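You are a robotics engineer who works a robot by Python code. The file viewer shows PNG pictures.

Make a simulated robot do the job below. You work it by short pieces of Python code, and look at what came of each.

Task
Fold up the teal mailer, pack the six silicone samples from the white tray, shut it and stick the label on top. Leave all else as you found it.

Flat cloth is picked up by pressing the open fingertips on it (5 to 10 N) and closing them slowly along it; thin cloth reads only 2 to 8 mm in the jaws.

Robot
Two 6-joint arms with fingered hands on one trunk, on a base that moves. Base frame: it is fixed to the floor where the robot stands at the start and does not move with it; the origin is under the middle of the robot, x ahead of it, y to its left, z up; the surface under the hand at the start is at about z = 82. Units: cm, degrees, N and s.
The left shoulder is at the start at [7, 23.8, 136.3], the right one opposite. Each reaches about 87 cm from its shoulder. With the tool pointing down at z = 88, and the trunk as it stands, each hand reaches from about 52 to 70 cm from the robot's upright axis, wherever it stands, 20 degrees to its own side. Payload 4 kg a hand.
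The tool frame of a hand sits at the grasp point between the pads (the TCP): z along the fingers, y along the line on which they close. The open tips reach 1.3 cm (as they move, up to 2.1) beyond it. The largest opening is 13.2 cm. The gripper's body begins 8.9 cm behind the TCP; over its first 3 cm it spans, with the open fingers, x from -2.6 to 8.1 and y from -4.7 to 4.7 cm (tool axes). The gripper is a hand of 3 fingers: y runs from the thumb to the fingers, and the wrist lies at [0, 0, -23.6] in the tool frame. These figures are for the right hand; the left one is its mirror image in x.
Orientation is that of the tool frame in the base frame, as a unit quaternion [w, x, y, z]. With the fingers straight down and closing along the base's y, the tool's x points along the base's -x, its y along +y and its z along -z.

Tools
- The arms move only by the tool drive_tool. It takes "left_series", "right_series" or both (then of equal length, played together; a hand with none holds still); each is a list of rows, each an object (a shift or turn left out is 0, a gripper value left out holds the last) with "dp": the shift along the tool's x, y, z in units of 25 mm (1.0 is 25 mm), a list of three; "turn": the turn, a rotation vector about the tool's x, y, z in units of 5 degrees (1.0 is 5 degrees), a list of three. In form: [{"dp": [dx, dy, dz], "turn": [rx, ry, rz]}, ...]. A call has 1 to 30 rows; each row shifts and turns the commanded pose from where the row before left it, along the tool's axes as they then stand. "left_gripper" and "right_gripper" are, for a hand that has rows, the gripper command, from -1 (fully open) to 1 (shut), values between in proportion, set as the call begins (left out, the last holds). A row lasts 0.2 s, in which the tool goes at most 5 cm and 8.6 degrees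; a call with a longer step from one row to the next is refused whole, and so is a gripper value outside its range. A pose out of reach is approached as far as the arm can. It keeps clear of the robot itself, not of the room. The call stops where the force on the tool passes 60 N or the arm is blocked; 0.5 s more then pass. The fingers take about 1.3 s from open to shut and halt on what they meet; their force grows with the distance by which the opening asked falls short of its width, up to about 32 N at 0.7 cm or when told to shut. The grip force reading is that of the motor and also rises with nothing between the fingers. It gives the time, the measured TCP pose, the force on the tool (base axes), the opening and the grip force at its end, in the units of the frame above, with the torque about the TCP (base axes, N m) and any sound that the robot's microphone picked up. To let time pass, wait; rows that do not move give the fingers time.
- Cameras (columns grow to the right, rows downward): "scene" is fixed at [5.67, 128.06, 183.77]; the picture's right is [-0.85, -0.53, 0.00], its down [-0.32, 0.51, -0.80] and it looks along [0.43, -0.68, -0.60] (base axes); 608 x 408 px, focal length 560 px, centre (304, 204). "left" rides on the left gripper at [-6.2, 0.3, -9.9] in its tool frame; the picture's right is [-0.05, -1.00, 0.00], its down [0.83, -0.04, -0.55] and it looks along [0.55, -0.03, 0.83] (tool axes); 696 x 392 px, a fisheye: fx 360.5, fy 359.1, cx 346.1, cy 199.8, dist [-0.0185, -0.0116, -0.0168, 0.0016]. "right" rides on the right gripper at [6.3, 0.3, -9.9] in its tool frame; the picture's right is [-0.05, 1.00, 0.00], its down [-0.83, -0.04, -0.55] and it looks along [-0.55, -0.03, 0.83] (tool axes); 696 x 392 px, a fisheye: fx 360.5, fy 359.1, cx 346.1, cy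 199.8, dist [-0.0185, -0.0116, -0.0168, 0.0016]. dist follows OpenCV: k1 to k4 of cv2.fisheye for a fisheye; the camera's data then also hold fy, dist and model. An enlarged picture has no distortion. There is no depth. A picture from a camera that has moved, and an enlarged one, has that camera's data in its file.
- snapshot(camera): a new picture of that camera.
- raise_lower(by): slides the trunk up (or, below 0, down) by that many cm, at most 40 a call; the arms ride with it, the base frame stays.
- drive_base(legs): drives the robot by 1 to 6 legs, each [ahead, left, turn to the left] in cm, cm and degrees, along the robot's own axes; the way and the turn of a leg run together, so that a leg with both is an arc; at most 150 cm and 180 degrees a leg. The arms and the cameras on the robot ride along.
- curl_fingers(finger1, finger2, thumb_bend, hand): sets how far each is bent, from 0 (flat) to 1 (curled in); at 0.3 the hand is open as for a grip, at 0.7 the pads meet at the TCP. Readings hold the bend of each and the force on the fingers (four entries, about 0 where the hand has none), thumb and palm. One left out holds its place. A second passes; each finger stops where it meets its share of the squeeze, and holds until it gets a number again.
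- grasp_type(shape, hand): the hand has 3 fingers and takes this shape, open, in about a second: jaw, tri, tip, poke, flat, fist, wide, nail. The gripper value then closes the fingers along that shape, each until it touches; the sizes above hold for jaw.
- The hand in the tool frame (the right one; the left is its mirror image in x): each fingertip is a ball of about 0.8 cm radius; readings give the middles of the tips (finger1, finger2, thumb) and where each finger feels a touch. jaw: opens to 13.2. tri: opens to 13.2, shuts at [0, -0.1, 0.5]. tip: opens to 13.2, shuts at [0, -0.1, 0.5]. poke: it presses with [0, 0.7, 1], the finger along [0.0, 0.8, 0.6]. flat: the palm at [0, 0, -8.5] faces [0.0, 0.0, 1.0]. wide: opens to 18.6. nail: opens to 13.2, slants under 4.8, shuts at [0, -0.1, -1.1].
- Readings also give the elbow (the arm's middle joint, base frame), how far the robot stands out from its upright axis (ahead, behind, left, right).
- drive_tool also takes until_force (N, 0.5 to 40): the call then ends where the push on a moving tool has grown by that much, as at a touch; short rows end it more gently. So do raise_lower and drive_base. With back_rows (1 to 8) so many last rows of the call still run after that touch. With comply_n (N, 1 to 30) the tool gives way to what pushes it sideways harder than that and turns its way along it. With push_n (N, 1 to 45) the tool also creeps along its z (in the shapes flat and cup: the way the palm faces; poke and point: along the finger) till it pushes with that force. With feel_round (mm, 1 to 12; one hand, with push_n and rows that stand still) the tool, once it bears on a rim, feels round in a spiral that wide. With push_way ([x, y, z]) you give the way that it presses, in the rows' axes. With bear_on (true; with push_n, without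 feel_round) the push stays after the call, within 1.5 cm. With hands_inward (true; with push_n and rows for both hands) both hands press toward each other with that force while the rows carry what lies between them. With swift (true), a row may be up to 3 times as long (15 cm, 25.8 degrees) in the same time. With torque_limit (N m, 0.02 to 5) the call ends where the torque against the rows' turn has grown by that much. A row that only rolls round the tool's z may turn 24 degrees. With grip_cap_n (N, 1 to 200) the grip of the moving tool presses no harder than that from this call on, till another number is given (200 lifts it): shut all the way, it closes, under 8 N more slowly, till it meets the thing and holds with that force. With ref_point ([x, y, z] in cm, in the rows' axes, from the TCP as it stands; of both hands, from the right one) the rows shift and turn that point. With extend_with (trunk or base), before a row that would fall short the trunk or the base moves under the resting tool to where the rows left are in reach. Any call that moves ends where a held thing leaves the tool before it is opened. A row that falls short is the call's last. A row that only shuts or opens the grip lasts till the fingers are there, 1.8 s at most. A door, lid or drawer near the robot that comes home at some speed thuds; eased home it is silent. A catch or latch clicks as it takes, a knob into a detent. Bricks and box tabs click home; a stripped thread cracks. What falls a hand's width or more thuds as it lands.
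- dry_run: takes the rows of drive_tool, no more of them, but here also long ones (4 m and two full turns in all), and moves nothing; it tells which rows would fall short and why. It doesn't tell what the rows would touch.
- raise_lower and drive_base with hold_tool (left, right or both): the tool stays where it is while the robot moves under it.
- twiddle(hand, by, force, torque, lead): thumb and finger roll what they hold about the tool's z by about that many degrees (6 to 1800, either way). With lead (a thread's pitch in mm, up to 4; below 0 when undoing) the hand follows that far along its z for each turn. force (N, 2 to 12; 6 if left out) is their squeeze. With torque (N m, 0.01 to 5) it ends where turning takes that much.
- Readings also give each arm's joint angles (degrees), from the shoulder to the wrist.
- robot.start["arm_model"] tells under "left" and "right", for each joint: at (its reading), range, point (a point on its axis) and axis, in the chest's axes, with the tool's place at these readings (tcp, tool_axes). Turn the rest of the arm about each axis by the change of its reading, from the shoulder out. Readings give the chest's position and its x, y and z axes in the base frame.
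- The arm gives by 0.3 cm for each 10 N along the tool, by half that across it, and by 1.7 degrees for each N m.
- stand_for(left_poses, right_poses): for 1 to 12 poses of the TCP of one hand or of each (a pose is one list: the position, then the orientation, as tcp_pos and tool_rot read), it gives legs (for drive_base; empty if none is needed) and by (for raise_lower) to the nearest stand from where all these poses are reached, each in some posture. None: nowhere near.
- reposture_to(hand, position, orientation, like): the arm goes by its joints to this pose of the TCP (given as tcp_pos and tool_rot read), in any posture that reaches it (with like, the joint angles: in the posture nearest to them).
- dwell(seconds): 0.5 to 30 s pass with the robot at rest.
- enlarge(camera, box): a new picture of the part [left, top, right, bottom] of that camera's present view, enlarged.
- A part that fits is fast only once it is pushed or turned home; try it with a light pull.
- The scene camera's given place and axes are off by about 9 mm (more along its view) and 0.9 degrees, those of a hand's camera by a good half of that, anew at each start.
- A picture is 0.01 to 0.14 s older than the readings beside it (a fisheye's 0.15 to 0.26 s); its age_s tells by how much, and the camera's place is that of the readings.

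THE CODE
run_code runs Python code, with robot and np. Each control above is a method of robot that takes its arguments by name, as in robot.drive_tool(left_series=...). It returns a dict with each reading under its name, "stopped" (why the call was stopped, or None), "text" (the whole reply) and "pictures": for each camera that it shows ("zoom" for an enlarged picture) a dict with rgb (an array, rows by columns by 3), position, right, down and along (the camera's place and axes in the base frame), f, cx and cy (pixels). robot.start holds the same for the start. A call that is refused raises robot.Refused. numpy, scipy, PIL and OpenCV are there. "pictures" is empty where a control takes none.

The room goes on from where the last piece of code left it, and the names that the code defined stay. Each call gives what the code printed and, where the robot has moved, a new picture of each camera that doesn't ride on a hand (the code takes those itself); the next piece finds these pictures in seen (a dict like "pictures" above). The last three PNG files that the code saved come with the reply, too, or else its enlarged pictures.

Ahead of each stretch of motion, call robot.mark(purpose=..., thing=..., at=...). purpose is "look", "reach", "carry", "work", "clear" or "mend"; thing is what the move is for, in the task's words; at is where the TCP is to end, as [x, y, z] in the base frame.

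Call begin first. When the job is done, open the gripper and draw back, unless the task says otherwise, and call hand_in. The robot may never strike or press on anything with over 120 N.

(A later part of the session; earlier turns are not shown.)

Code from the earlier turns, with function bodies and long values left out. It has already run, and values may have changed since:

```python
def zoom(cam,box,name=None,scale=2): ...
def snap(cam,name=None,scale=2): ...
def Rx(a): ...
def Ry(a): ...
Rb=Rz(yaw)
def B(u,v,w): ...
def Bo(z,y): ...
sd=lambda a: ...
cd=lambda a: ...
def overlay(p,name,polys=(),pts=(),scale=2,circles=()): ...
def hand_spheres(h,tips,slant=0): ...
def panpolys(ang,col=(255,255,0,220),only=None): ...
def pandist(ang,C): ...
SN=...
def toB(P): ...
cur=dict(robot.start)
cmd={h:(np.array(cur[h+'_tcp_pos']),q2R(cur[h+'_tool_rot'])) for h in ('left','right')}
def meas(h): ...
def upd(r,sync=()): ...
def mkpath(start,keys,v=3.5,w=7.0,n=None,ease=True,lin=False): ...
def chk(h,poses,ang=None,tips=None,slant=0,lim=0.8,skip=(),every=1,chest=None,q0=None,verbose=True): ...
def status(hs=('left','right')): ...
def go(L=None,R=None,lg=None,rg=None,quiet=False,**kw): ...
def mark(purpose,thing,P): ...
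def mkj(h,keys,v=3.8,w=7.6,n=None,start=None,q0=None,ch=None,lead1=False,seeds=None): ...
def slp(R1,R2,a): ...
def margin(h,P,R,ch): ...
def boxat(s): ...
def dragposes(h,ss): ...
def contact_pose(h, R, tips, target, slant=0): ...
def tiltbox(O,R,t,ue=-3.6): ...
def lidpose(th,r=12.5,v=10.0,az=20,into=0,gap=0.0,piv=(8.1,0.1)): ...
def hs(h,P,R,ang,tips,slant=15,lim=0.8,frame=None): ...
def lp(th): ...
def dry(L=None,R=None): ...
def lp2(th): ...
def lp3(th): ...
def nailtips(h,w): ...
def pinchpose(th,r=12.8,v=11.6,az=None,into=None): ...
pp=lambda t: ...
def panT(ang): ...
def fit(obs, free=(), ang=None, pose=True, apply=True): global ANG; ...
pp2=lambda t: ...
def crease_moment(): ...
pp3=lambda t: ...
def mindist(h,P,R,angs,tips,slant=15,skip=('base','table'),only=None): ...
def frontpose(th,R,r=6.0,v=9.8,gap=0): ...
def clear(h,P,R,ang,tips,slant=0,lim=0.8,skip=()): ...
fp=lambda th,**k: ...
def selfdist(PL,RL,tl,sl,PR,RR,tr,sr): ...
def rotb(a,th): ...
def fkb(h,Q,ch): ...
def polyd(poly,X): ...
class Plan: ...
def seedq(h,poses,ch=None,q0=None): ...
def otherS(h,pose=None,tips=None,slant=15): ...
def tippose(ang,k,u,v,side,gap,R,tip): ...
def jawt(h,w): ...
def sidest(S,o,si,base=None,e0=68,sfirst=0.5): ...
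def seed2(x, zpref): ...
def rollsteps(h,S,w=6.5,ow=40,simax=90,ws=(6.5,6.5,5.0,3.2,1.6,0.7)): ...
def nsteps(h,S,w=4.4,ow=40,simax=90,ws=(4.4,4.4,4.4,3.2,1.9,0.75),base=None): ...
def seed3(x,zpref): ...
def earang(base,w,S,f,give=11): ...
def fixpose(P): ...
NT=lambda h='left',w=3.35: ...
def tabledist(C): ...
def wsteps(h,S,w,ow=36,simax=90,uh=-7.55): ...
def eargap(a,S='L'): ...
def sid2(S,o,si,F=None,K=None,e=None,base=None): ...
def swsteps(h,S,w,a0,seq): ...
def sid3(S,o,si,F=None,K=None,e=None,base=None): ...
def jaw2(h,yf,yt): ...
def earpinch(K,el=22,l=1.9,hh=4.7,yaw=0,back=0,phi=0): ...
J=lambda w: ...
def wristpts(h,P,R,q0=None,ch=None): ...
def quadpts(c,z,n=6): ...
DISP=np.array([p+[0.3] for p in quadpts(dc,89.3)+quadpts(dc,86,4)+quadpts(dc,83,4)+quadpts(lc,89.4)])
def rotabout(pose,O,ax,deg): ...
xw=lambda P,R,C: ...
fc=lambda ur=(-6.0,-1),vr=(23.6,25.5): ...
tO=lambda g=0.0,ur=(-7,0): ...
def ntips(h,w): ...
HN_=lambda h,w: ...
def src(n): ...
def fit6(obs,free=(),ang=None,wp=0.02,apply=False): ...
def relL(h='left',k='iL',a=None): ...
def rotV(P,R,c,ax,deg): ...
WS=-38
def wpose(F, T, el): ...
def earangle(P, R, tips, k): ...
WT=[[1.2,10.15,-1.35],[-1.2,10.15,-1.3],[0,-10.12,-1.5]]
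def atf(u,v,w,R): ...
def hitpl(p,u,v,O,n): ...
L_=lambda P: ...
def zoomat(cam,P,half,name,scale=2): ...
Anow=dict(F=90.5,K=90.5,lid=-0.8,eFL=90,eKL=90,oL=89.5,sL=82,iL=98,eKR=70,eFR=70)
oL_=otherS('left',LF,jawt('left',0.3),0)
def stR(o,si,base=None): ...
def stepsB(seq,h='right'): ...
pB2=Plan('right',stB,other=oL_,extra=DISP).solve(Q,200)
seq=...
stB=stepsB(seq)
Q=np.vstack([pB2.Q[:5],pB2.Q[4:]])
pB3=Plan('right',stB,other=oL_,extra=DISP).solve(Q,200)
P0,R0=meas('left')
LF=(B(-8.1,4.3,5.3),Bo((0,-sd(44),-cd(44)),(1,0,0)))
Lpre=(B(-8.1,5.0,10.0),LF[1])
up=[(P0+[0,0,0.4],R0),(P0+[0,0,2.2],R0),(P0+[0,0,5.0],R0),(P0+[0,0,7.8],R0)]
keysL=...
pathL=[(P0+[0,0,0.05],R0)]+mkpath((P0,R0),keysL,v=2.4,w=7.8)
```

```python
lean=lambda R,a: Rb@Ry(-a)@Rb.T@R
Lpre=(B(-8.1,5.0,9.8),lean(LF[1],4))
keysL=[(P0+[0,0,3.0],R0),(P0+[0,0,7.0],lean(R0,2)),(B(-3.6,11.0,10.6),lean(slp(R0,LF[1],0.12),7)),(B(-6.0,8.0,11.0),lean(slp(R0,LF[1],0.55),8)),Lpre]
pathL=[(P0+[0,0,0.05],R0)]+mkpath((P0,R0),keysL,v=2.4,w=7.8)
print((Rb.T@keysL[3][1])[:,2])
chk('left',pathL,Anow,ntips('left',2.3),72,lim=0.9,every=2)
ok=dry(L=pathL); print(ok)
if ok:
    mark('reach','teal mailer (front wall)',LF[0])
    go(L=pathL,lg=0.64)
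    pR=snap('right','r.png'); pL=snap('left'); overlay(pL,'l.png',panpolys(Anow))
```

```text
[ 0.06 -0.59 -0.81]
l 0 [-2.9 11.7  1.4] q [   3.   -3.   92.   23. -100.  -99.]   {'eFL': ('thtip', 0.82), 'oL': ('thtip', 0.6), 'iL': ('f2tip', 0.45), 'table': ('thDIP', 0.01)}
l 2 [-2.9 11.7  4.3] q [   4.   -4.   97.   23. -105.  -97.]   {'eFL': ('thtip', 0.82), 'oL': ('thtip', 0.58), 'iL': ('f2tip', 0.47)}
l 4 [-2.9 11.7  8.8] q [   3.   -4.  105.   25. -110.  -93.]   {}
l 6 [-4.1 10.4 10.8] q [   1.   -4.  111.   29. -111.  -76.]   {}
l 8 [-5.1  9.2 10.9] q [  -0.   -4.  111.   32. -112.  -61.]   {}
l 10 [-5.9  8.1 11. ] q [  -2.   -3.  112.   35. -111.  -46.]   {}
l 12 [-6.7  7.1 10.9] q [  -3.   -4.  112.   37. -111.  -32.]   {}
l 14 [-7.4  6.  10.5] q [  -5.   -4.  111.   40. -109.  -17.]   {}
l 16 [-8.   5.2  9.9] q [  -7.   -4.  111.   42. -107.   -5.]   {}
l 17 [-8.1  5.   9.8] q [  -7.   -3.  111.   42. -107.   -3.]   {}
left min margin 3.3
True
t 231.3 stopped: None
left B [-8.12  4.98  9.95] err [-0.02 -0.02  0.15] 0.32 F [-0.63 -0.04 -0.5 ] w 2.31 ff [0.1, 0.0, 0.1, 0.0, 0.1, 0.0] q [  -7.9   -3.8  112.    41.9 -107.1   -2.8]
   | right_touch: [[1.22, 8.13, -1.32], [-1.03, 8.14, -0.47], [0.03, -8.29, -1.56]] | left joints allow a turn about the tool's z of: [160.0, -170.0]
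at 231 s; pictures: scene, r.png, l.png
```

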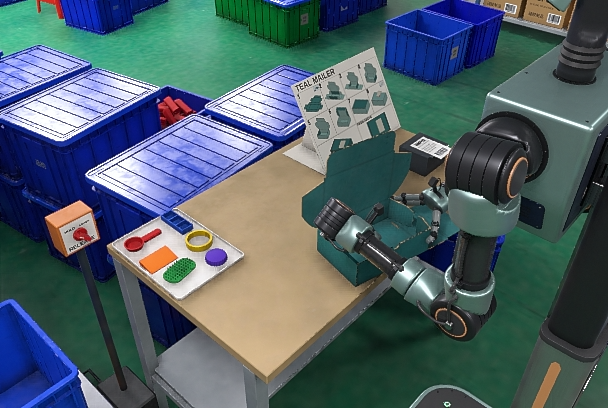

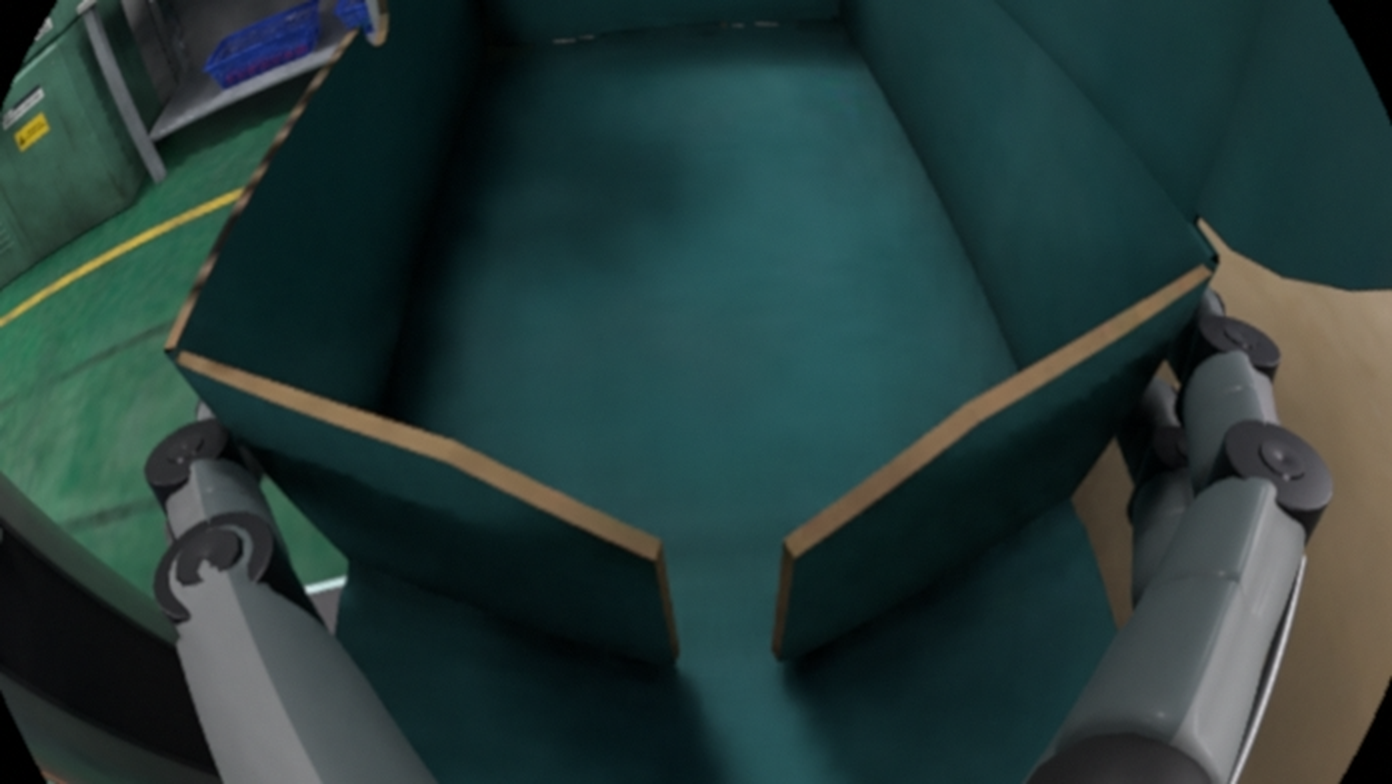

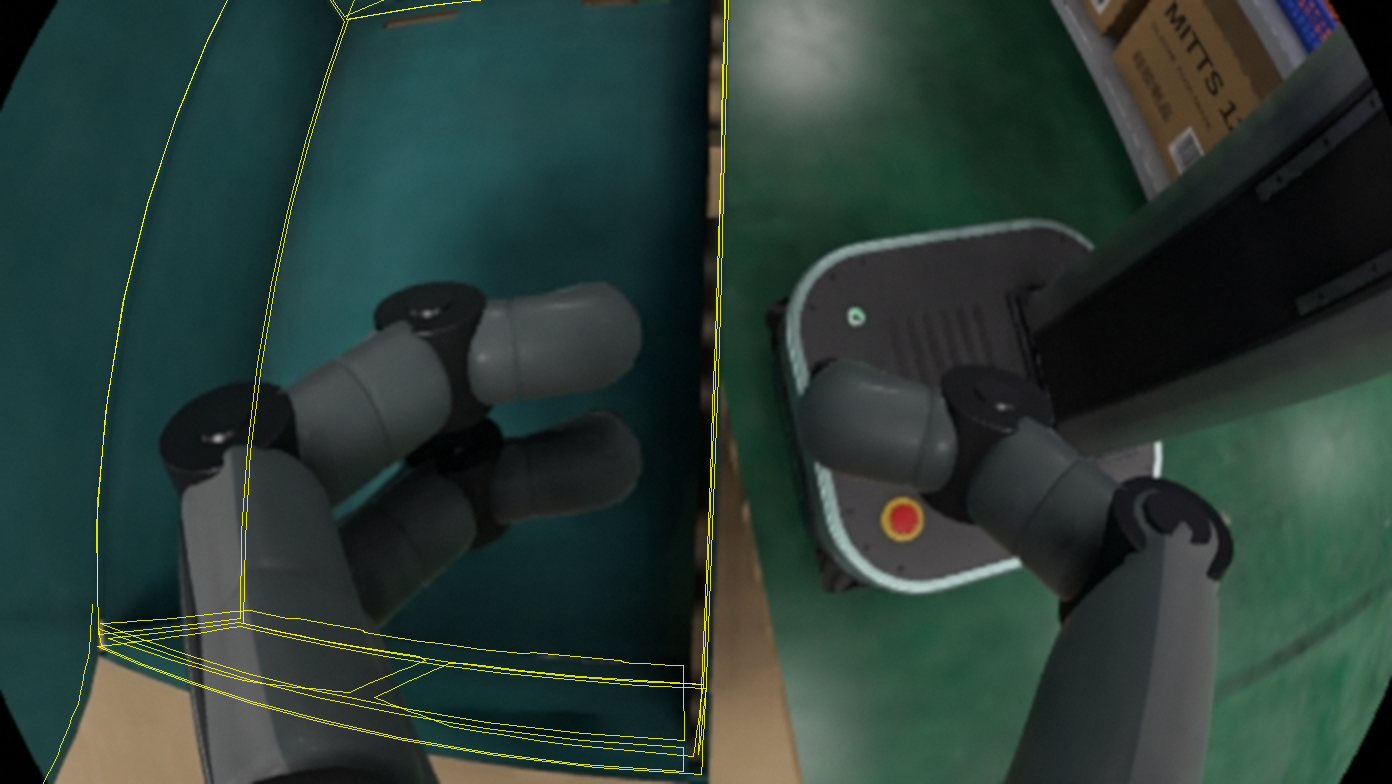

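```python
upd(robot.grasp_type(shape='jaw',hand='left'))
LF=(B(-8.0,4.3,5.3),Bo((0,-sd(44),-cd(44)),(1,0,0)))
pl=mkpath(cmd['left'],[LF],n=3)+[LF]*5
go(L=pl,lg=1,grip_cap_n=24)
status(['right']); print(cur['left_fingertips'],cur['left_grasp_force'])
pL=snap('left'); overlay(pL,'l.png',panpolys(Anow))
```

```text
t 234.3 stopped: None
left B [-8.05  4.57  5.38] err [-0.05  0.27  0.08] 0.05 F [0.56 0.23 0.1 ] w 8.33 ff [0.0, 0.1, 0.0, 0.0, 0.0, 0.1] q [  -6.4   -4.9  102.4   39.  -104.    -6. ]
   | left_mean force: [0.25, 0.06, -0.3] | right_mean force: [0.98, -0.39, 3.04] | right_touch: [[1.09, 8.09, -1.38], [-1.1, 8.05, -0.35], [-0.02, -8.33, -1.63]] | left joints allow a turn about the tool's z of: [160.0, -170.0]
t 234.3 stopped: None
right B [  0.17 -10.86   4.08] err [0.06 0.14 0.05] 0.3 F [0.46 0.73 3.7 ] w 16.79 ff [3.4, 8.1, 0.0, 0.0, 10.9, 0.0] q [-12.5  14.4  87.3  88.3 -71.  -10. ]
   | left_mean force: [0.25, 0.06, -0.3] | right_mean force: [0.98, -0.39, 3.04] | right_touch: [[1.09, 8.09, -1.38], [-1.1, 8.05, -0.35], [-0.02, -8.33, -1.63]] | left joints allow a turn about the tool's z of: [160.0, -170.0]
[[-1.16, 4.82, 0.53], [1.2, 4.52, 0.5], [-0.04, -5.33, 0.35]] 0.1
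at 234 s; pictures: scene, l.png
```

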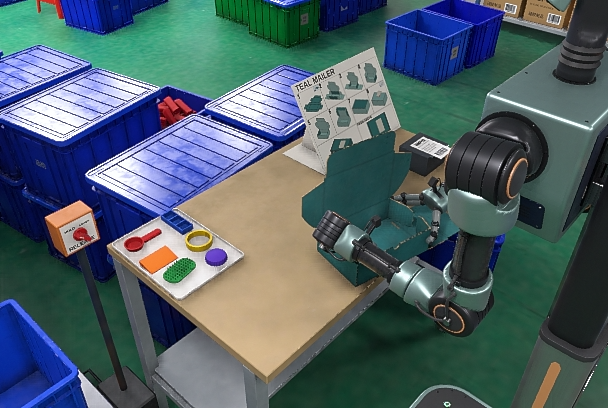

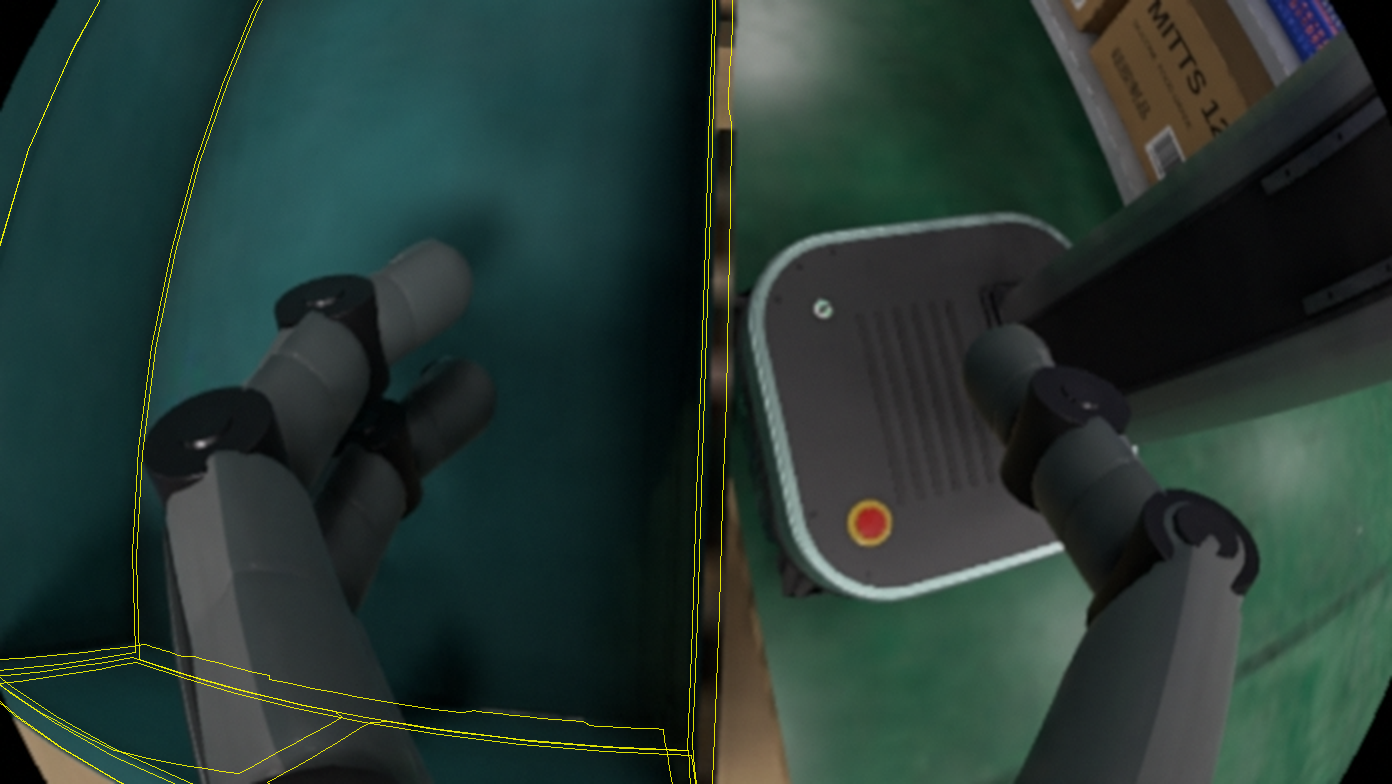

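```python
go(L=[LF],lg=1,grip_cap_n=24)
status(['right']); print(cur['left_fingertips'],cur['left_grasp_force'])
pL=snap('left'); overlay(pL,'l.png',panpolys(Anow))
```

```text
t 237.2 stopped: None
left B [-8.03  4.57  5.4 ] err [-0.03  0.27  0.1 ] 0.09 F [ 0.71 -0.14  0.6 ] w 0.0 ff [0.8, 0.6, 0.1, 0.0, 0.3, 0.1] q [  -6.4   -4.9  102.4   39.  -103.9   -6. ]
   | left_mean force: [0.63, -0.37, 0.17] | left_touch: [[-1.19, -0.03, 0.55], [1.1, 0.0, 0.59], [-0.02, -0.3, 0.44]] | right_mean force: [0.66, 0.24, 2.7] | right_touch: [[1.16, 8.12, -1.2], [-1.08, 8.12, -0.41], [0.04, -8.35, -1.62]] | left joints allow a turn about the tool's z of: [160.0, -170.0]
t 237.2 stopped: None
right B [  0.12 -10.86   4.07] err [0.01 0.14 0.04] 0.16 F [ 0.34 -0.83  3.  ] w 16.84 ff [2.6, 7.8, 0.0, 0.0, 10.9, 0.0] q [-12.5  14.4  87.2  88.3 -71.1 -10.1]
   | left_mean force: [0.63, -0.37, 0.17] | left_touch: [[-1.19, -0.03, 0.55], [1.1, 0.0, 0.59], [-0.02, -0.3, 0.44]] | right_mean force: [0.66, 0.24, 2.7] | right_touch: [[1.16, 8.12, -1.2], [-1.08, 8.12, -0.41], [0.04, -8.35, -1.62]] | left joints allow a turn about the tool's z of: [160.0, -170.0]
[[-1.18, 0.71, 0.58], [1.21, 0.64, 0.69], [-0.04, -1.21, 0.33]] 0.1
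at 237 s; pictures: scene, l.png
```

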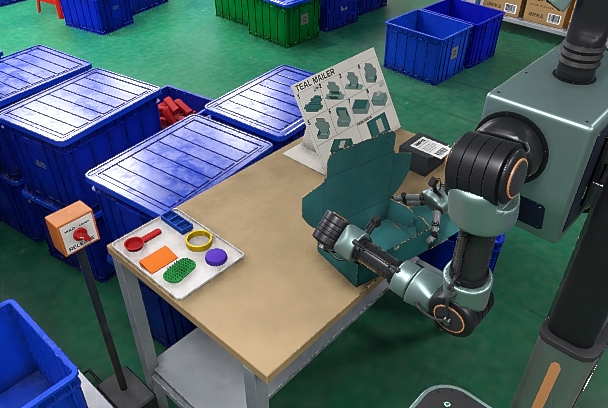

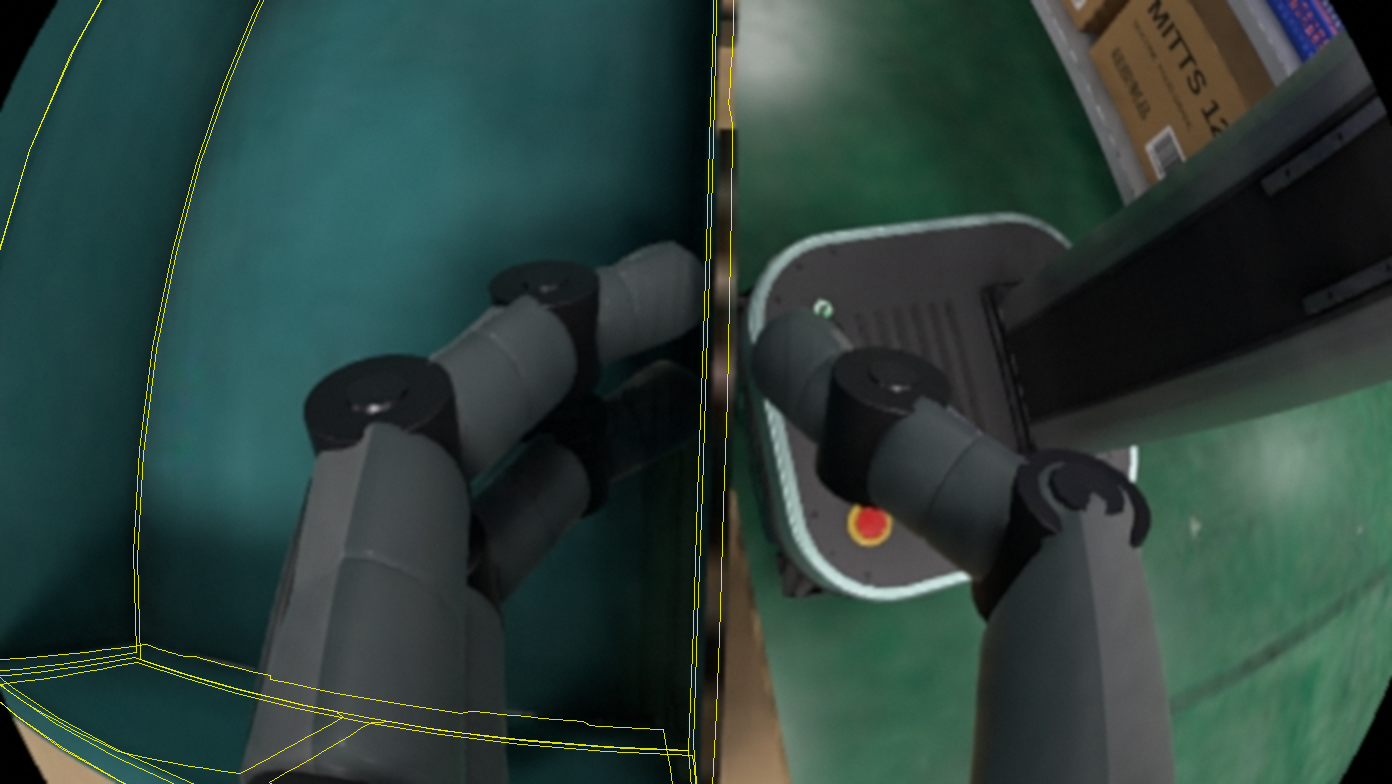

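```python
go(L=[LF]*2,lg=1,grip_cap_n=200)
status(['right']); print(cur['left_fingertips'],cur['left_grasp_force'])
```

```text
t 238.0 stopped: None
left B [-8.02  4.36  5.33] err [-0.02  0.06  0.03] 0.24 F [ 0.37 -0.39 -0.1 ] w 0.0 ff [14.7, 15.0, 0.0, 0.1, 28.8, 0.0] q [  -6.5   -5.   102.4   38.8 -103.9   -6.1]
   | left_mean force: [0.48, -0.88, -0.01] | left_touch: [[-1.24, 0.02, 0.5], [1.02, 0.03, 0.5], [0.02, -0.34, 0.24]] | right_mean force: [0.07, 0.24, 2.85] | right_touch: [[1.26, 8.09, -1.23], [-1.16, 8.08, -0.35], [0.04, -8.33, -1.54]] | left joints allow a turn about the tool's z of: [160.0, -170.0]
t 238.0 stopped: None
right B [  0.12 -10.86   4.07] err [0.01 0.14 0.04] 0.16 F [0.18 0.61 3.2 ] w 16.84 ff [2.6, 7.7, 0.0, 0.0, 11.0, 0.0] q [-12.4  14.4  87.2  88.3 -71.1 -10.1]
   | left_mean force: [0.48, -0.88, -0.01] | left_touch: [[-1.24, 0.02, 0.5], [1.02, 0.03, 0.5], [0.02, -0.34, 0.24]] | right_mean force: [0.07, 0.24, 2.85] | right_touch: [[1.26, 8.09, -1.23], [-1.16, 8.08, -0.35], [0.04, -8.33, -1.54]] | left joints allow a turn about the tool's z of: [160.0, -170.0]
[[-1.25, 0.49, 0.52], [1.16, 0.48, 0.57], [0.01, -0.99, 0.27]] 32.2
at 238 s; pictures: scene
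```

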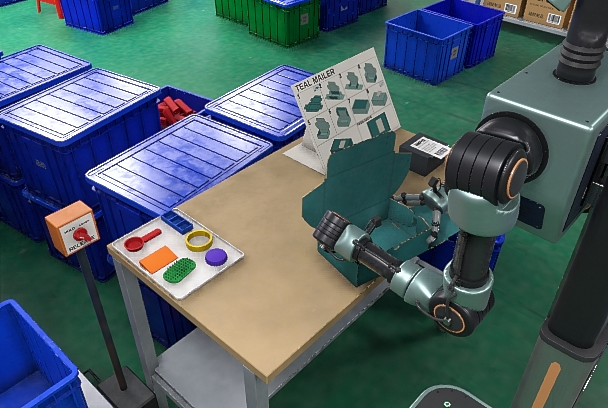

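```python
Rw=Bo((0,cd(20),-sd(20)),(1,0,0))
E0=(B(0,-15.4,3.8),Rw)
pr=[cmd['right']]+mkpath(cmd['right'],[E0],n=4)
chk('right',pr,Anow,WT if isinstance(WT,list) else WT,WS,lim=0.6)
print(clear('right',*E0,Anow,jawt('right',13.2),0,1.2),clear('right',*E0,Anow,ntips('right',9),10,1.2))
LF2=(LF[0]-[0,0,0.2],LF[1])
mark('reach','teal mailer (right ears)',E0[0])
go(L=[LF2],R=pr,rg=-1,grip_cap_n=200)
pR=snap('right'); overlay(pR,'r.png',panpolys(Anow)); pL=snap('left'); overlay(pL,'l.png',panpolys(Anow))
```

```text
r 0 [  0.1 -11.    4. ] q [-12.  14.  86.  88. -71. -10.]   {'F': ('thd', 0.31), 'K': ('f1d', 0.57), 'eFR': ('thd', 0.28), 'eKR': ('f1d', 0.53)}
r 1 [  0.1 -11.7   4. ] q [-12.  15.  86.  89. -72. -11.]   {}
r 2 [  0.1 -13.3   3.9] q [-12.  17.  84.  92. -73. -12.]   {}
r 3 [  0.  -14.8   3.8] q [-11.  20.  83.  94. -74. -13.]   {}
r 4 [ -0.  -15.4   3.8] q [-11.  20.  83.  95. -75. -14.]   {}
right min margin 37.2
{'eKR': ('f1tip', 0.91)} {'eFR': ('thtip', 0.7), 'eKR': ('f1tip', 0.23)}
t 239.4 stopped: None
left B [-8.04  4.33  5.29] err [-0.04  0.03  0.19] 0.1 F [-0.11 -0.26  4.3 ] w 0.0 ff [14.8, 15.3, 0.0, 0.1, 30.5, 0.1] q [  -6.4   -4.9  102.2   39.1 -103.7   -6.2]
right B [  0.06 -15.45   3.91] err [ 0.06 -0.05  0.11] 0.07 F [-0.02 -0.22 -1.7 ] w 18.56 ff [0.0, 0.0, 0.0, 0.0, 0.0, 0.0] q [-12.1  20.8  83.9  95.  -74.3 -13.6]
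   | left_touch: [[-1.2, -0.06, 0.53], [1.1, -0.12, 0.41], [-0.01, -0.23, 0.3]] | left joints allow a turn about the tool's z of: [160.0, -170.0] | right joints allow a turn about the tool's z of: [180.0, -150.0]
at 239 s; pictures: scene, r.png, l.png
```

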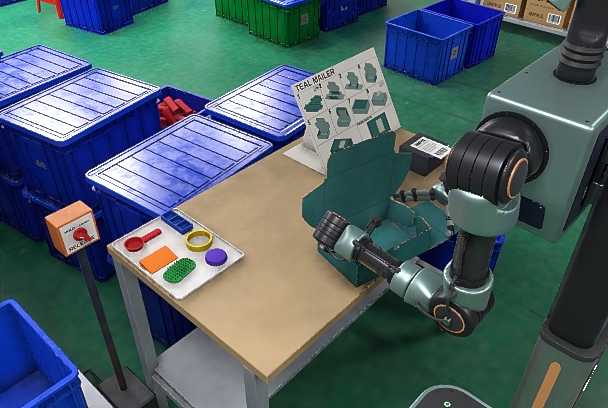

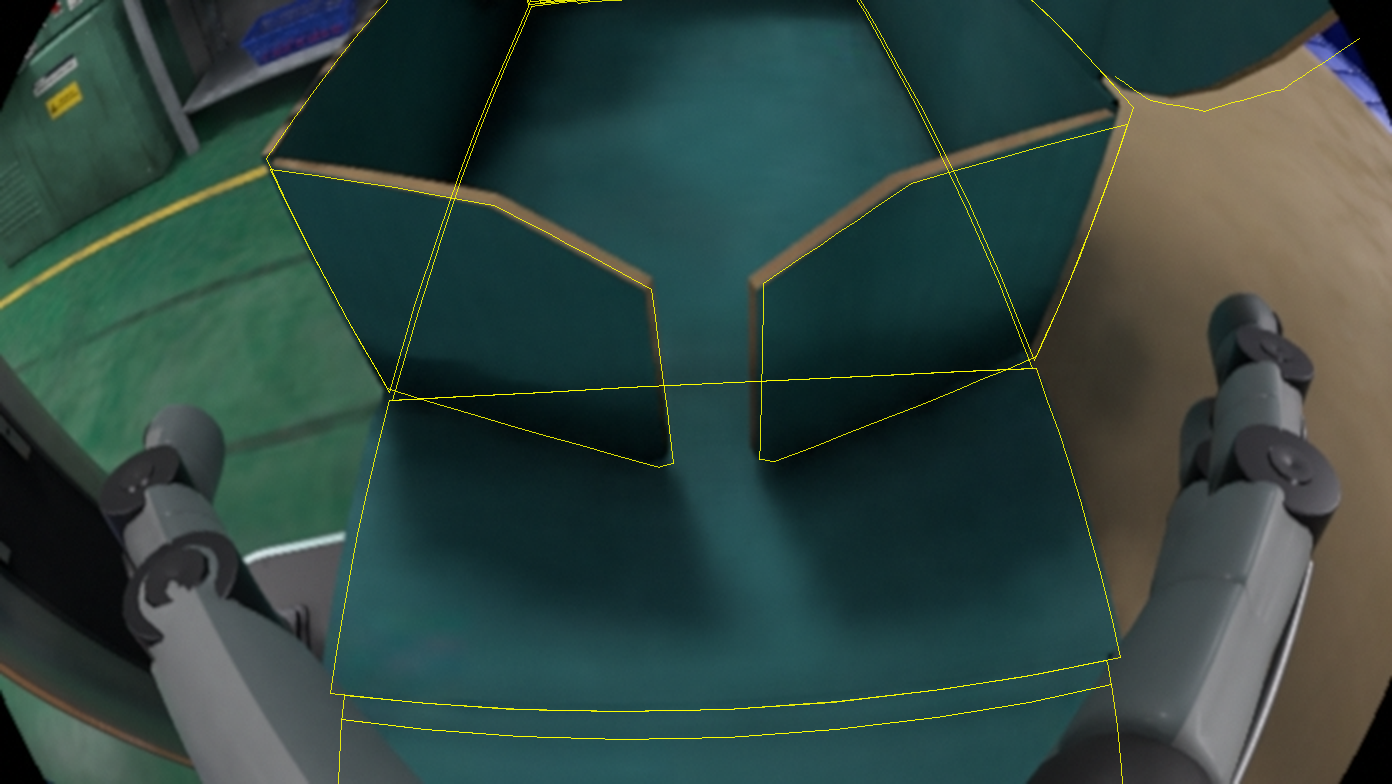

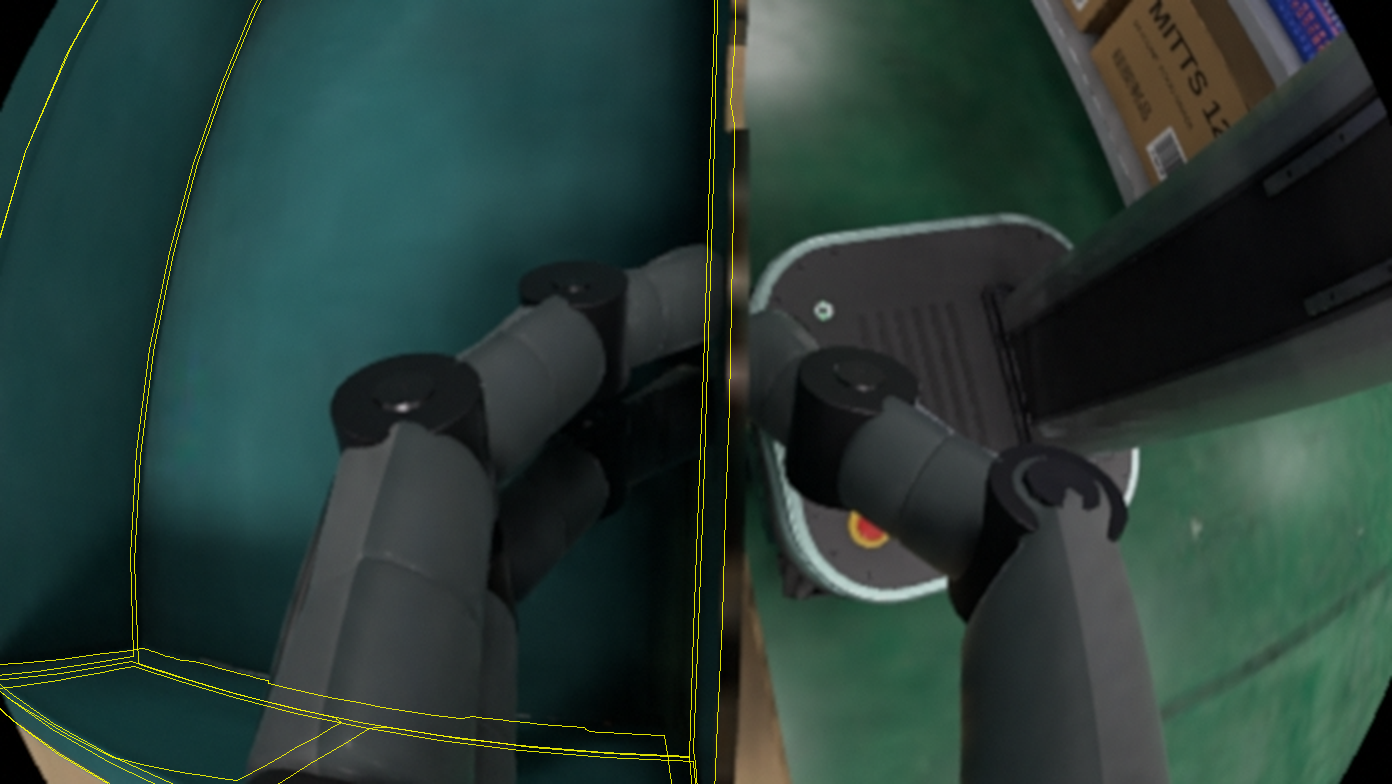

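```python
obs=[(pR,265,155,2,'F',-15.5,-12.25,0),(pR,385,393,2,'base',-8.1,-12.3,0),(pR,1120,98,2,'K',15.65,-12.25,0),(pR,1035,356,2,'base',8.1,-12.3,0),
(pR,651,283,2,'eFR',-13.8,-19.95,0),(pR,752,283,2,'eKR',13.8,-19.95,0),(pR,494,197,2,'eFR',-15.0,-17.45,0),(pR,893,178,2,'eKR',15.0,-17.45,0),(pR,324,686,2,'oR',-8.2,-20.05,0)]
a=fit(obs,('F','K','eFR','eKR'),Anow,apply=False)
a6,fr6=fit6(obs,('F','K','eFR','eKR'),Anow)
def earang(h,P,R,tips,slant,base,k):
    S=hand_spheres(h,tips,slant); C=P+S[:,:3]@R.T
    for e in np.arange(179,50,-1.0):
        a=dict(base); a[k]=e; d=pandist(a,C)[k]-S[:,3]
        if d.min()<0: return e+1,SN[d.argmin()]
    return None
for v,w in [(-15.4,9),(-13,9),(-11,9),(-9.5,9),(-8,9),(-7.5,9),(-7.5,10.5),(-7.5,11.2),(-7.0,11.2),(-7.0,11.6)]:
    P=B(0,v,3.6); tips=ntips('right',w); sl=HN_('right',w)['slant']
    print(v,w,earang('right',P,Rw,tips,sl,Anow,'eFR'),earang('right',P,Rw,tips,sl,Anow,'eKR'),clear('right',P,Rw,Anow,tips,sl,1.5,skip=('eFR','eKR')),selfdist(*meas('left'),cur['left_fingertips'],30,P,Rw,tips,sl))
```

```text
dpose [-0.14  0.14  0.14] {'F': 90.8, 'K': 91.4, 'eFR': 70.7, 'eKR': 70.2} res [0.03 0.17 0.07 0.27 0.04 0.04 0.04 0.06 0.1 ]
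dpose [-0.07  0.03  0.16 -0.12 -0.42 -0.08] {'F': 91.6, 'K': 91.8, 'eFR': 70.5, 'eKR': 69.5} res [0.06 0.12 0.1  0.13 0.01 0.06 0.02 0.03 0.08]
-15.4 9 (np.float64(60.0), 'thtip') (np.float64(67.0), 'f1tip') {'oR': ('f2tip', 1.32), 'table': ('f2tip', 1.42)} (16.78, 'f1tip', 'thtip')
-13 9 (np.float64(104.0), 'thtip') (np.float64(113.0), 'f1tip') {'base': ('f2tip', 1.38), 'oR': ('f2tip', 1.32), 'table': ('f2tip', 1.42)} (14.42, 'f1tip', 'thtip')
-11 9 (np.float64(140.0), 'thtip') (np.float64(144.0), 'f1tip') {'base': ('f2tip', 1.32), 'F': ('thDIP', 1.33), 'K': ('f1DIP', 1.27), 'table': ('f2tip', 1.42)} (12.47, 'f1tip', 'thtip')
-9.5 9 (np.float64(154.0), 'thtip') (np.float64(156.0), 'f1tip') {'base': ('f2tip', 1.32), 'F': ('thm', 1.0), 'K': ('f1m', 1.04), 'table': ('f2tip', 1.42)} (11.01, 'f1tip', 'thtip')
-8 9 (np.float64(161.0), 'thtip') (np.float64(162.0), 'f1tip') {'base': ('f2tip', 1.32), 'F': ('thPIP', 0.78), 'K': ('f1PIP', 0.71), 'lid': ('f1PIP', 1.32), 'flR': ('f1PIP', 1.24), 'table': ('f2tip', 1.42)} (9.57, 'f1tip', 'thtip')
-7.5 9 (np.float64(163.0), 'thtip') (np.float64(163.0), 'f1tip') {'base': ('f2tip', 1.32), 'F': ('thPIP', 0.62), 'K': ('f1PIP', 0.67), 'lid': ('f1PIP', 1.11), 'flR': ('f1PIP', 1.18), 'table': ('f2tip', 1.42)} (9.09, 'f1tip', 'thtip')
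-7.5 10.5 (np.float64(176.0), 'thDIP') (np.float64(175.0), 'f1DIP') {'base': ('f2tip', 1.31), 'F': ('thDIP', 0.41), 'K': ('f1DIP', 0.49), 'lid': ('f1PIP', 1.11), 'flR': ('f1PIP', 1.17), 'table': ('f2tip', 1.41)} (8.95, 'f1tip', 'thtip')
-7.5 11.2 (np.float64(180.0), 'thDIP') (np.float64(180.0), 'f1DIP') {'base': ('f2tip', 1.31), 'F': ('thDIP', 0.06), 'K': ('f1DIP', 0.14), 'lid': ('f1m', 1.17), 'flR': ('f1PIP', 1.31), 'table': ('f2tip', 1.41)} (8.9, 'f1tip', 'thtip')
-7.0 11.2 (np.float64(180.0), 'thDIP') (np.float64(180.0), 'f1DIP') {'base': ('f2tip', 1.31), 'F': ('thDIP', 0.06), 'K': ('f1DIP', 0.14), 'lid': ('f1PIP', 1.15), 'flR': ('f1PIP', 1.26), 'table': ('f2tip', 1.41)} (8.41, 'f1tip', 'thtip')
-7.0 11.6 (np.float64(180.0), 'thDIP') (np.float64(180.0), 'f1DIP') {'base': ('f2tip', 1.31), 'F': ('thDIP', -0.14), 'K': ('f1DIP', -0.06), 'lid': ('f1m', 1.27), 'table': ('f2tip', 1.41)} (8.39, 'f1tip', 'thtip')
at 239 s; pictures: none, as the robot has not moved
```

```python
Anow=fit(obs,('F','K','eFR','eKR'),Anow,apply=True)
upd(robot.grasp_type(shape='nail',hand='right'))
E1=(B(0,-15.3,3.6),Rw)
mark('work','teal mailer (right ears)',B(0,-7.5,3.6))
go(R=[E1]*2,rg=1-9.5/6.6)
print(cur['right_fingertips'],cur['right_bend'])
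pR=snap('right')
P,R=meas('right'); S=hand_spheres('right',cur['right_fingertips'],10)
overlay(pR,'r.png',panpolys(Anow),circles=[(P+R@s[:3],s[3]) for s in S[[3,6,9,23,26,29]]])
```

```text
dpose [-0.14  0.14  0.14] {'F': 90.8, 'K': 91.4, 'eFR': 70.7, 'eKR': 70.2} res [0.03 0.17 0.07 0.27 0.04 0.04 0.04 0.06 0.1 ]
t 241.2 stopped: None
right B [  0.04 -15.32   3.67] err [ 0.04 -0.02  0.07] 0.07 F [ 0.54 -0.54  0.4 ] w 10.31 ff [0.0, 0.0, 0.1, 0.0, 0.0, 0.1] q [-12.   20.4  83.6  94.6 -74.2 -13.8]
   | left_touch: [[-1.2, -0.01, 0.5], [0.98, 0.03, 0.43], [-0.02, -0.3, 0.32]] | right joints allow a turn about the tool's z of: [180.0, -150.0]
[[1.12, 5.7, 0.58], [-1.17, 5.71, 0.48], [-0.01, -5.85, 0.59]] [0.4, 0.4, 0.38]
at 241 s; pictures: scene, r.png
```

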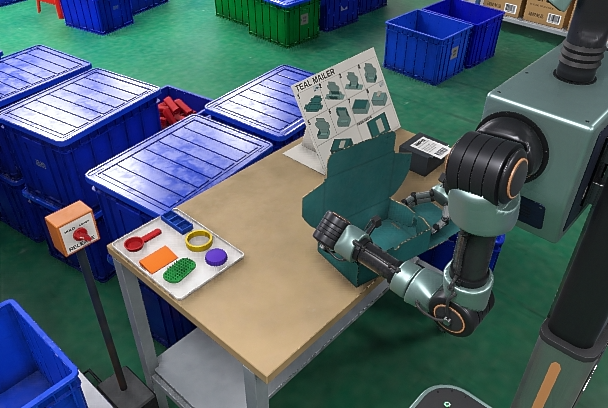

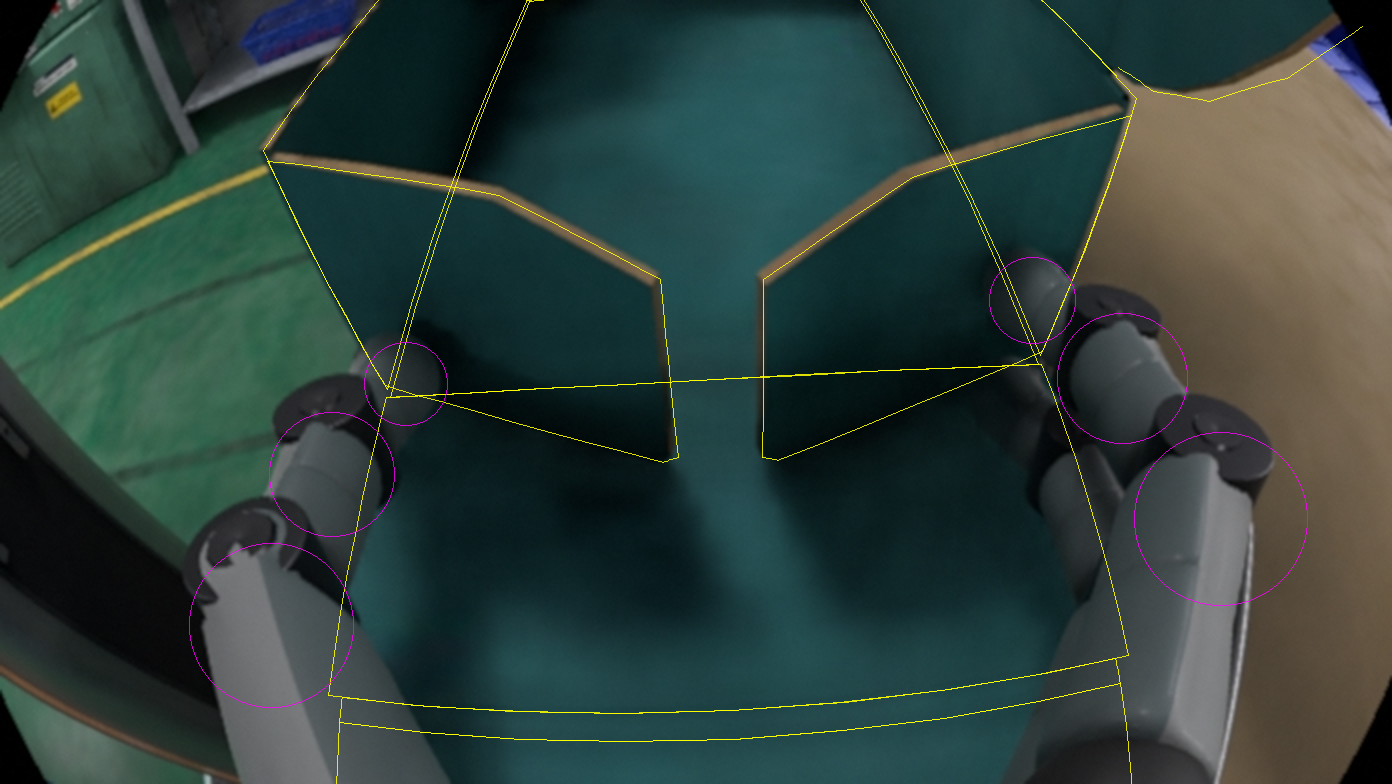

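```python
E2=(B(0,-7.6,3.6),Rw)
pr=mkpath(cmd['right'],[E2],n=8)
go(R=pr,until_force=12)
status(['left']); print(cur['right_fingertips'])
pR=snap('right'); P,R=meas('right'); tips=cur['right_fingertips']
eF_=earang('right',P,R,tips,10,Anow,'eFR'); eK_=earang('right',P,R,tips,10,Anow,'eKR'); print(eF_,eK_)
a=dict(Anow,eFR=eF_[0],eKR=eK_[0]); overlay(pR,'r.png',panpolys(a)); zs=zoom('scene',[330,170,470,280]); overlay(zs,'z1.png',panpolys(a))
```

```text
t 244.9 stopped: None
right B [ 0.06 -7.62  3.58] err [ 0.06 -0.02 -0.02] 0.07 F [ 0.21 -0.78  0.6 ] w 9.43 ff [1.1, 0.0, 0.0, 0.0, 0.8, 0.0] q [ -9.6   9.1  85.1  82.2 -73.8  -9.9]
   | left_touch: [[-1.2, 0.03, 0.54], [1.12, -0.03, 0.43], [-0.01, -0.29, 0.33]] | right_touch: [[1.2, 7.11, -1.35], -, [0.4, -6.47, 0.56]] | right joints allow a turn about the tool's z of: [180.0, -160.0]
t 244.9 stopped: None
left B [-7.92  4.27  5.3 ] err [-0.07  0.09  0.2 ] 0.16 F [0.03 1.52 2.4 ] w 0.0 ff [15.7, 15.7, 0.1, 0.0, 30.7, 0.0] q [  -6.6   -4.9  102.4   39.  -103.8   -6.1]
   | left_touch: [[-1.2, 0.03, 0.54], [1.12, -0.03, 0.43], [-0.01, -0.29, 0.33]] | right_touch: [[1.2, 7.11, -1.35], -, [0.4, -6.47, 0.56]] | right joints allow a turn about the tool's z of: [180.0, -160.0]
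[[1.18, 5.51, 0.46], [-1.23, 5.64, 0.53], [0.02, -5.6, 0.42]]
(np.float64(165.0), 'thDIP') (np.float64(168.0), 'f1DIP')
at 245 s; pictures: scene, r.png, z1.png
```

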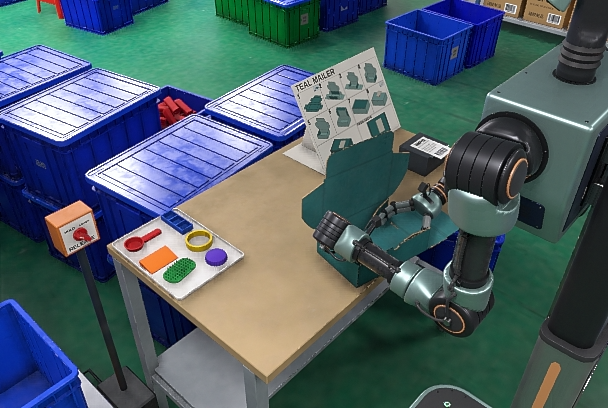

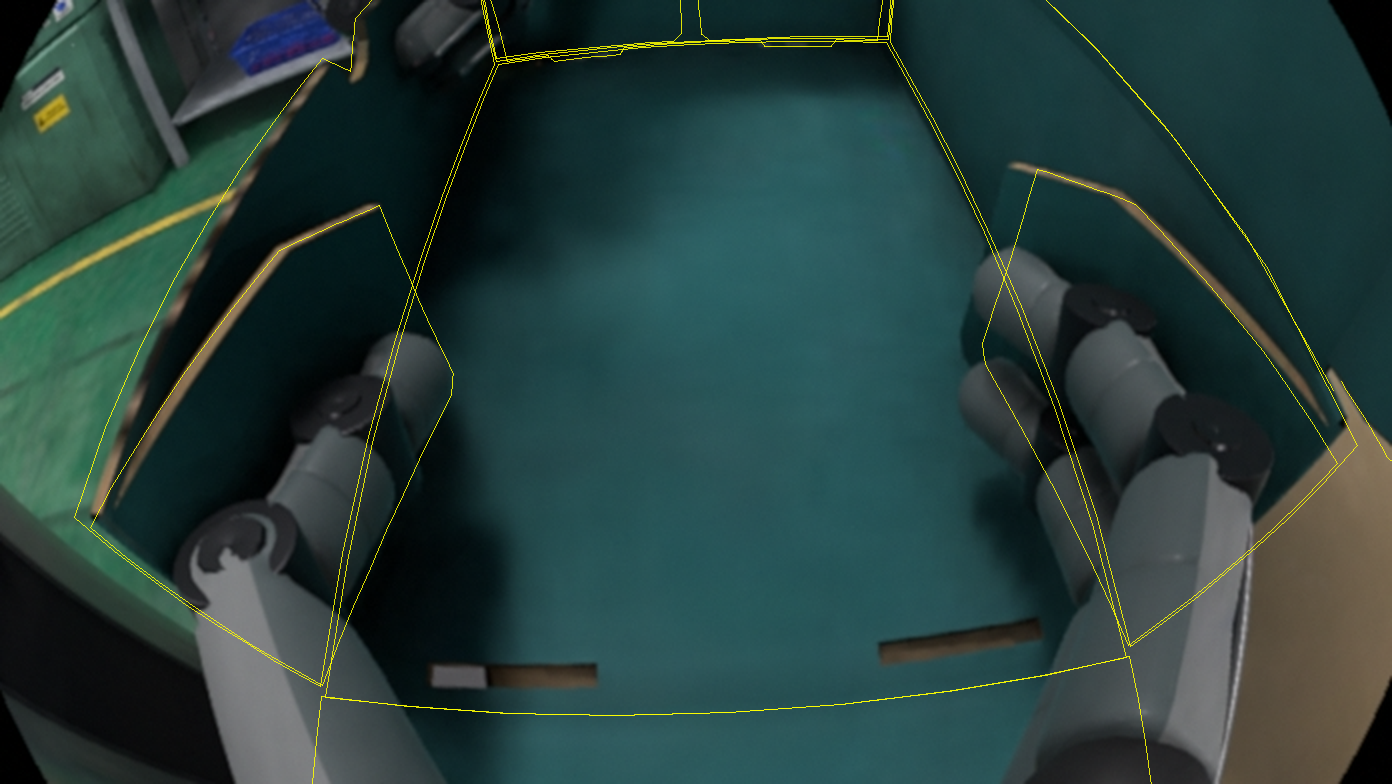

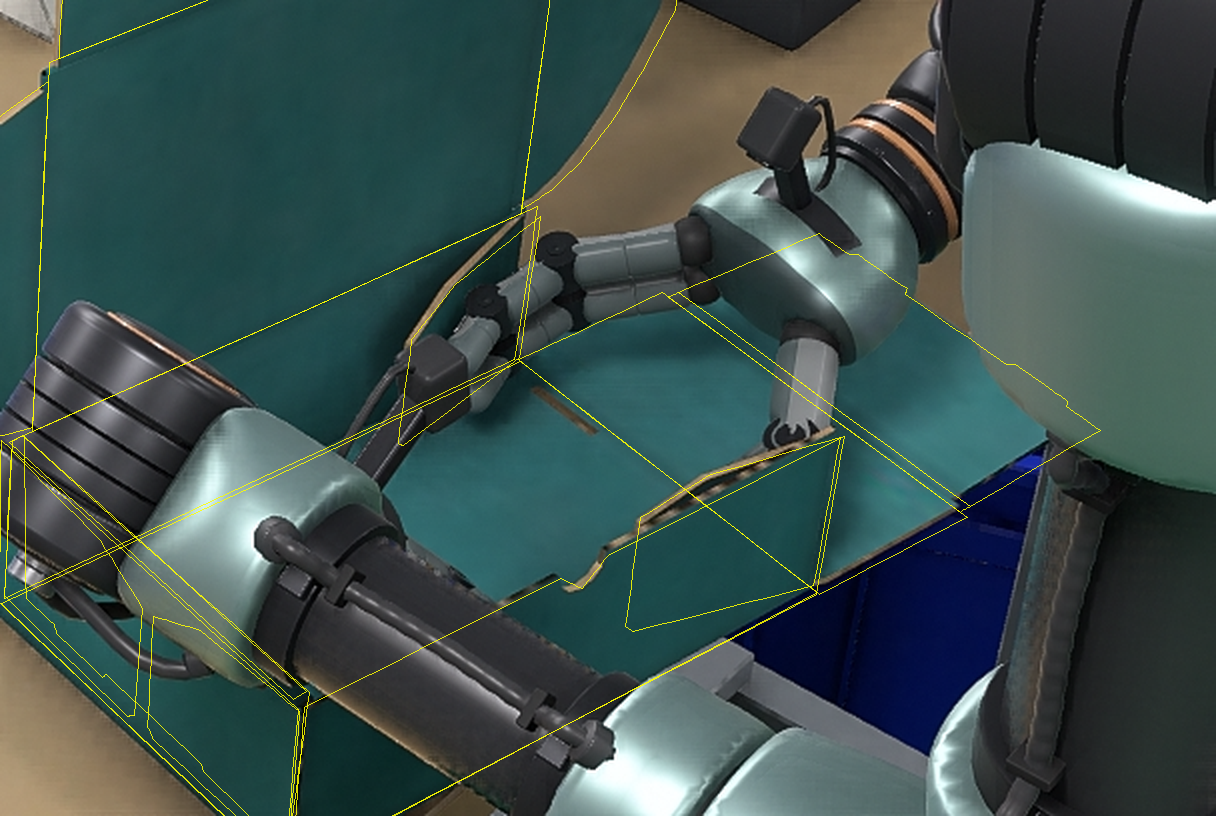

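```python
go(R=[E2]*2,rg=1-10.4/6.6)
print(cur['right_fingertips'])
E3=(B(0,-18.5,4.3),Rw)
pr=mkpath(cmd['right'],[E3],v=3.0)
mark('reach','teal mailer (right side wall)',B(-5.8,-23.5,-2.0))
go(R=pr,rg=0.02)
status(['left'])
pR=snap('right'); a=dict(Anow,eFR=86,eKR=86); overlay(pR,'r.png',panpolys(a)); zs=zoom('scene',[330,170,470,280]); overlay(zs,'z1.png',panpolys(a))
```

```text
t 246.3 stopped: None
right B [ 0.04 -7.6   3.55] err [ 0.04 -0.   -0.05] 0.16 F [ 1.02 -0.13 -0.8 ] w 10.4 ff [0.7, 0.1, 0.0, 0.0, 1.6, 0.1] q [ -9.7   9.   85.2  82.1 -73.7  -9.9]
   | left_mean force: [0.48, 1.15, 2.93] | left_touch: [[-1.2, 0.04, 0.48], [1.14, -0.12, 0.45], [0.03, -0.32, 0.31]] | right_mean force: [0.13, 0.01, -0.27] | right_touch: [[1.22, 7.5, -1.49], -, [0.08, -7.39, -1.54]] | right joints allow a turn about the tool's z of: [180.0, -160.0]
[[1.25, 6.14, 0.44], [-1.19, 5.93, 0.53], [-0.04, -6.14, 0.37]]
t 248.0 stopped: None
right B [  0.04 -18.38   4.47] err [0.04 0.12 0.17] 0.14 F [-0.35  0.61  0.3 ] w 6.55 ff [0.0, 0.1, 0.1, 0.1, 0.1, 0.1] q [-13.3  25.3  83.7  99.8 -74.4 -15. ]
   | left_touch: [[-1.23, -0.02, 0.49], [1.04, -0.06, 0.37], [0.01, -0.32, 0.29]] | right joints allow a turn about the tool's z of: [180.0, -150.0]
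t 248.0 stopped: None
left B [-7.91  4.29  5.42] err [-0.06  0.11  0.32] 0.16 F [-1.12  1.7   2.2 ] w 0.0 ff [14.9, 16.1, 0.0, 0.0, 31.3, 0.0] q [  -6.5   -4.9  102.3   39.  -103.8   -6.1]
   | left_touch: [[-1.23, -0.02, 0.49], [1.04, -0.06, 0.37], [0.01, -0.32, 0.29]] | right joints allow a turn about the tool's z of: [180.0, -150.0]
at 248 s; pictures: scene, r.png, z1.png
```

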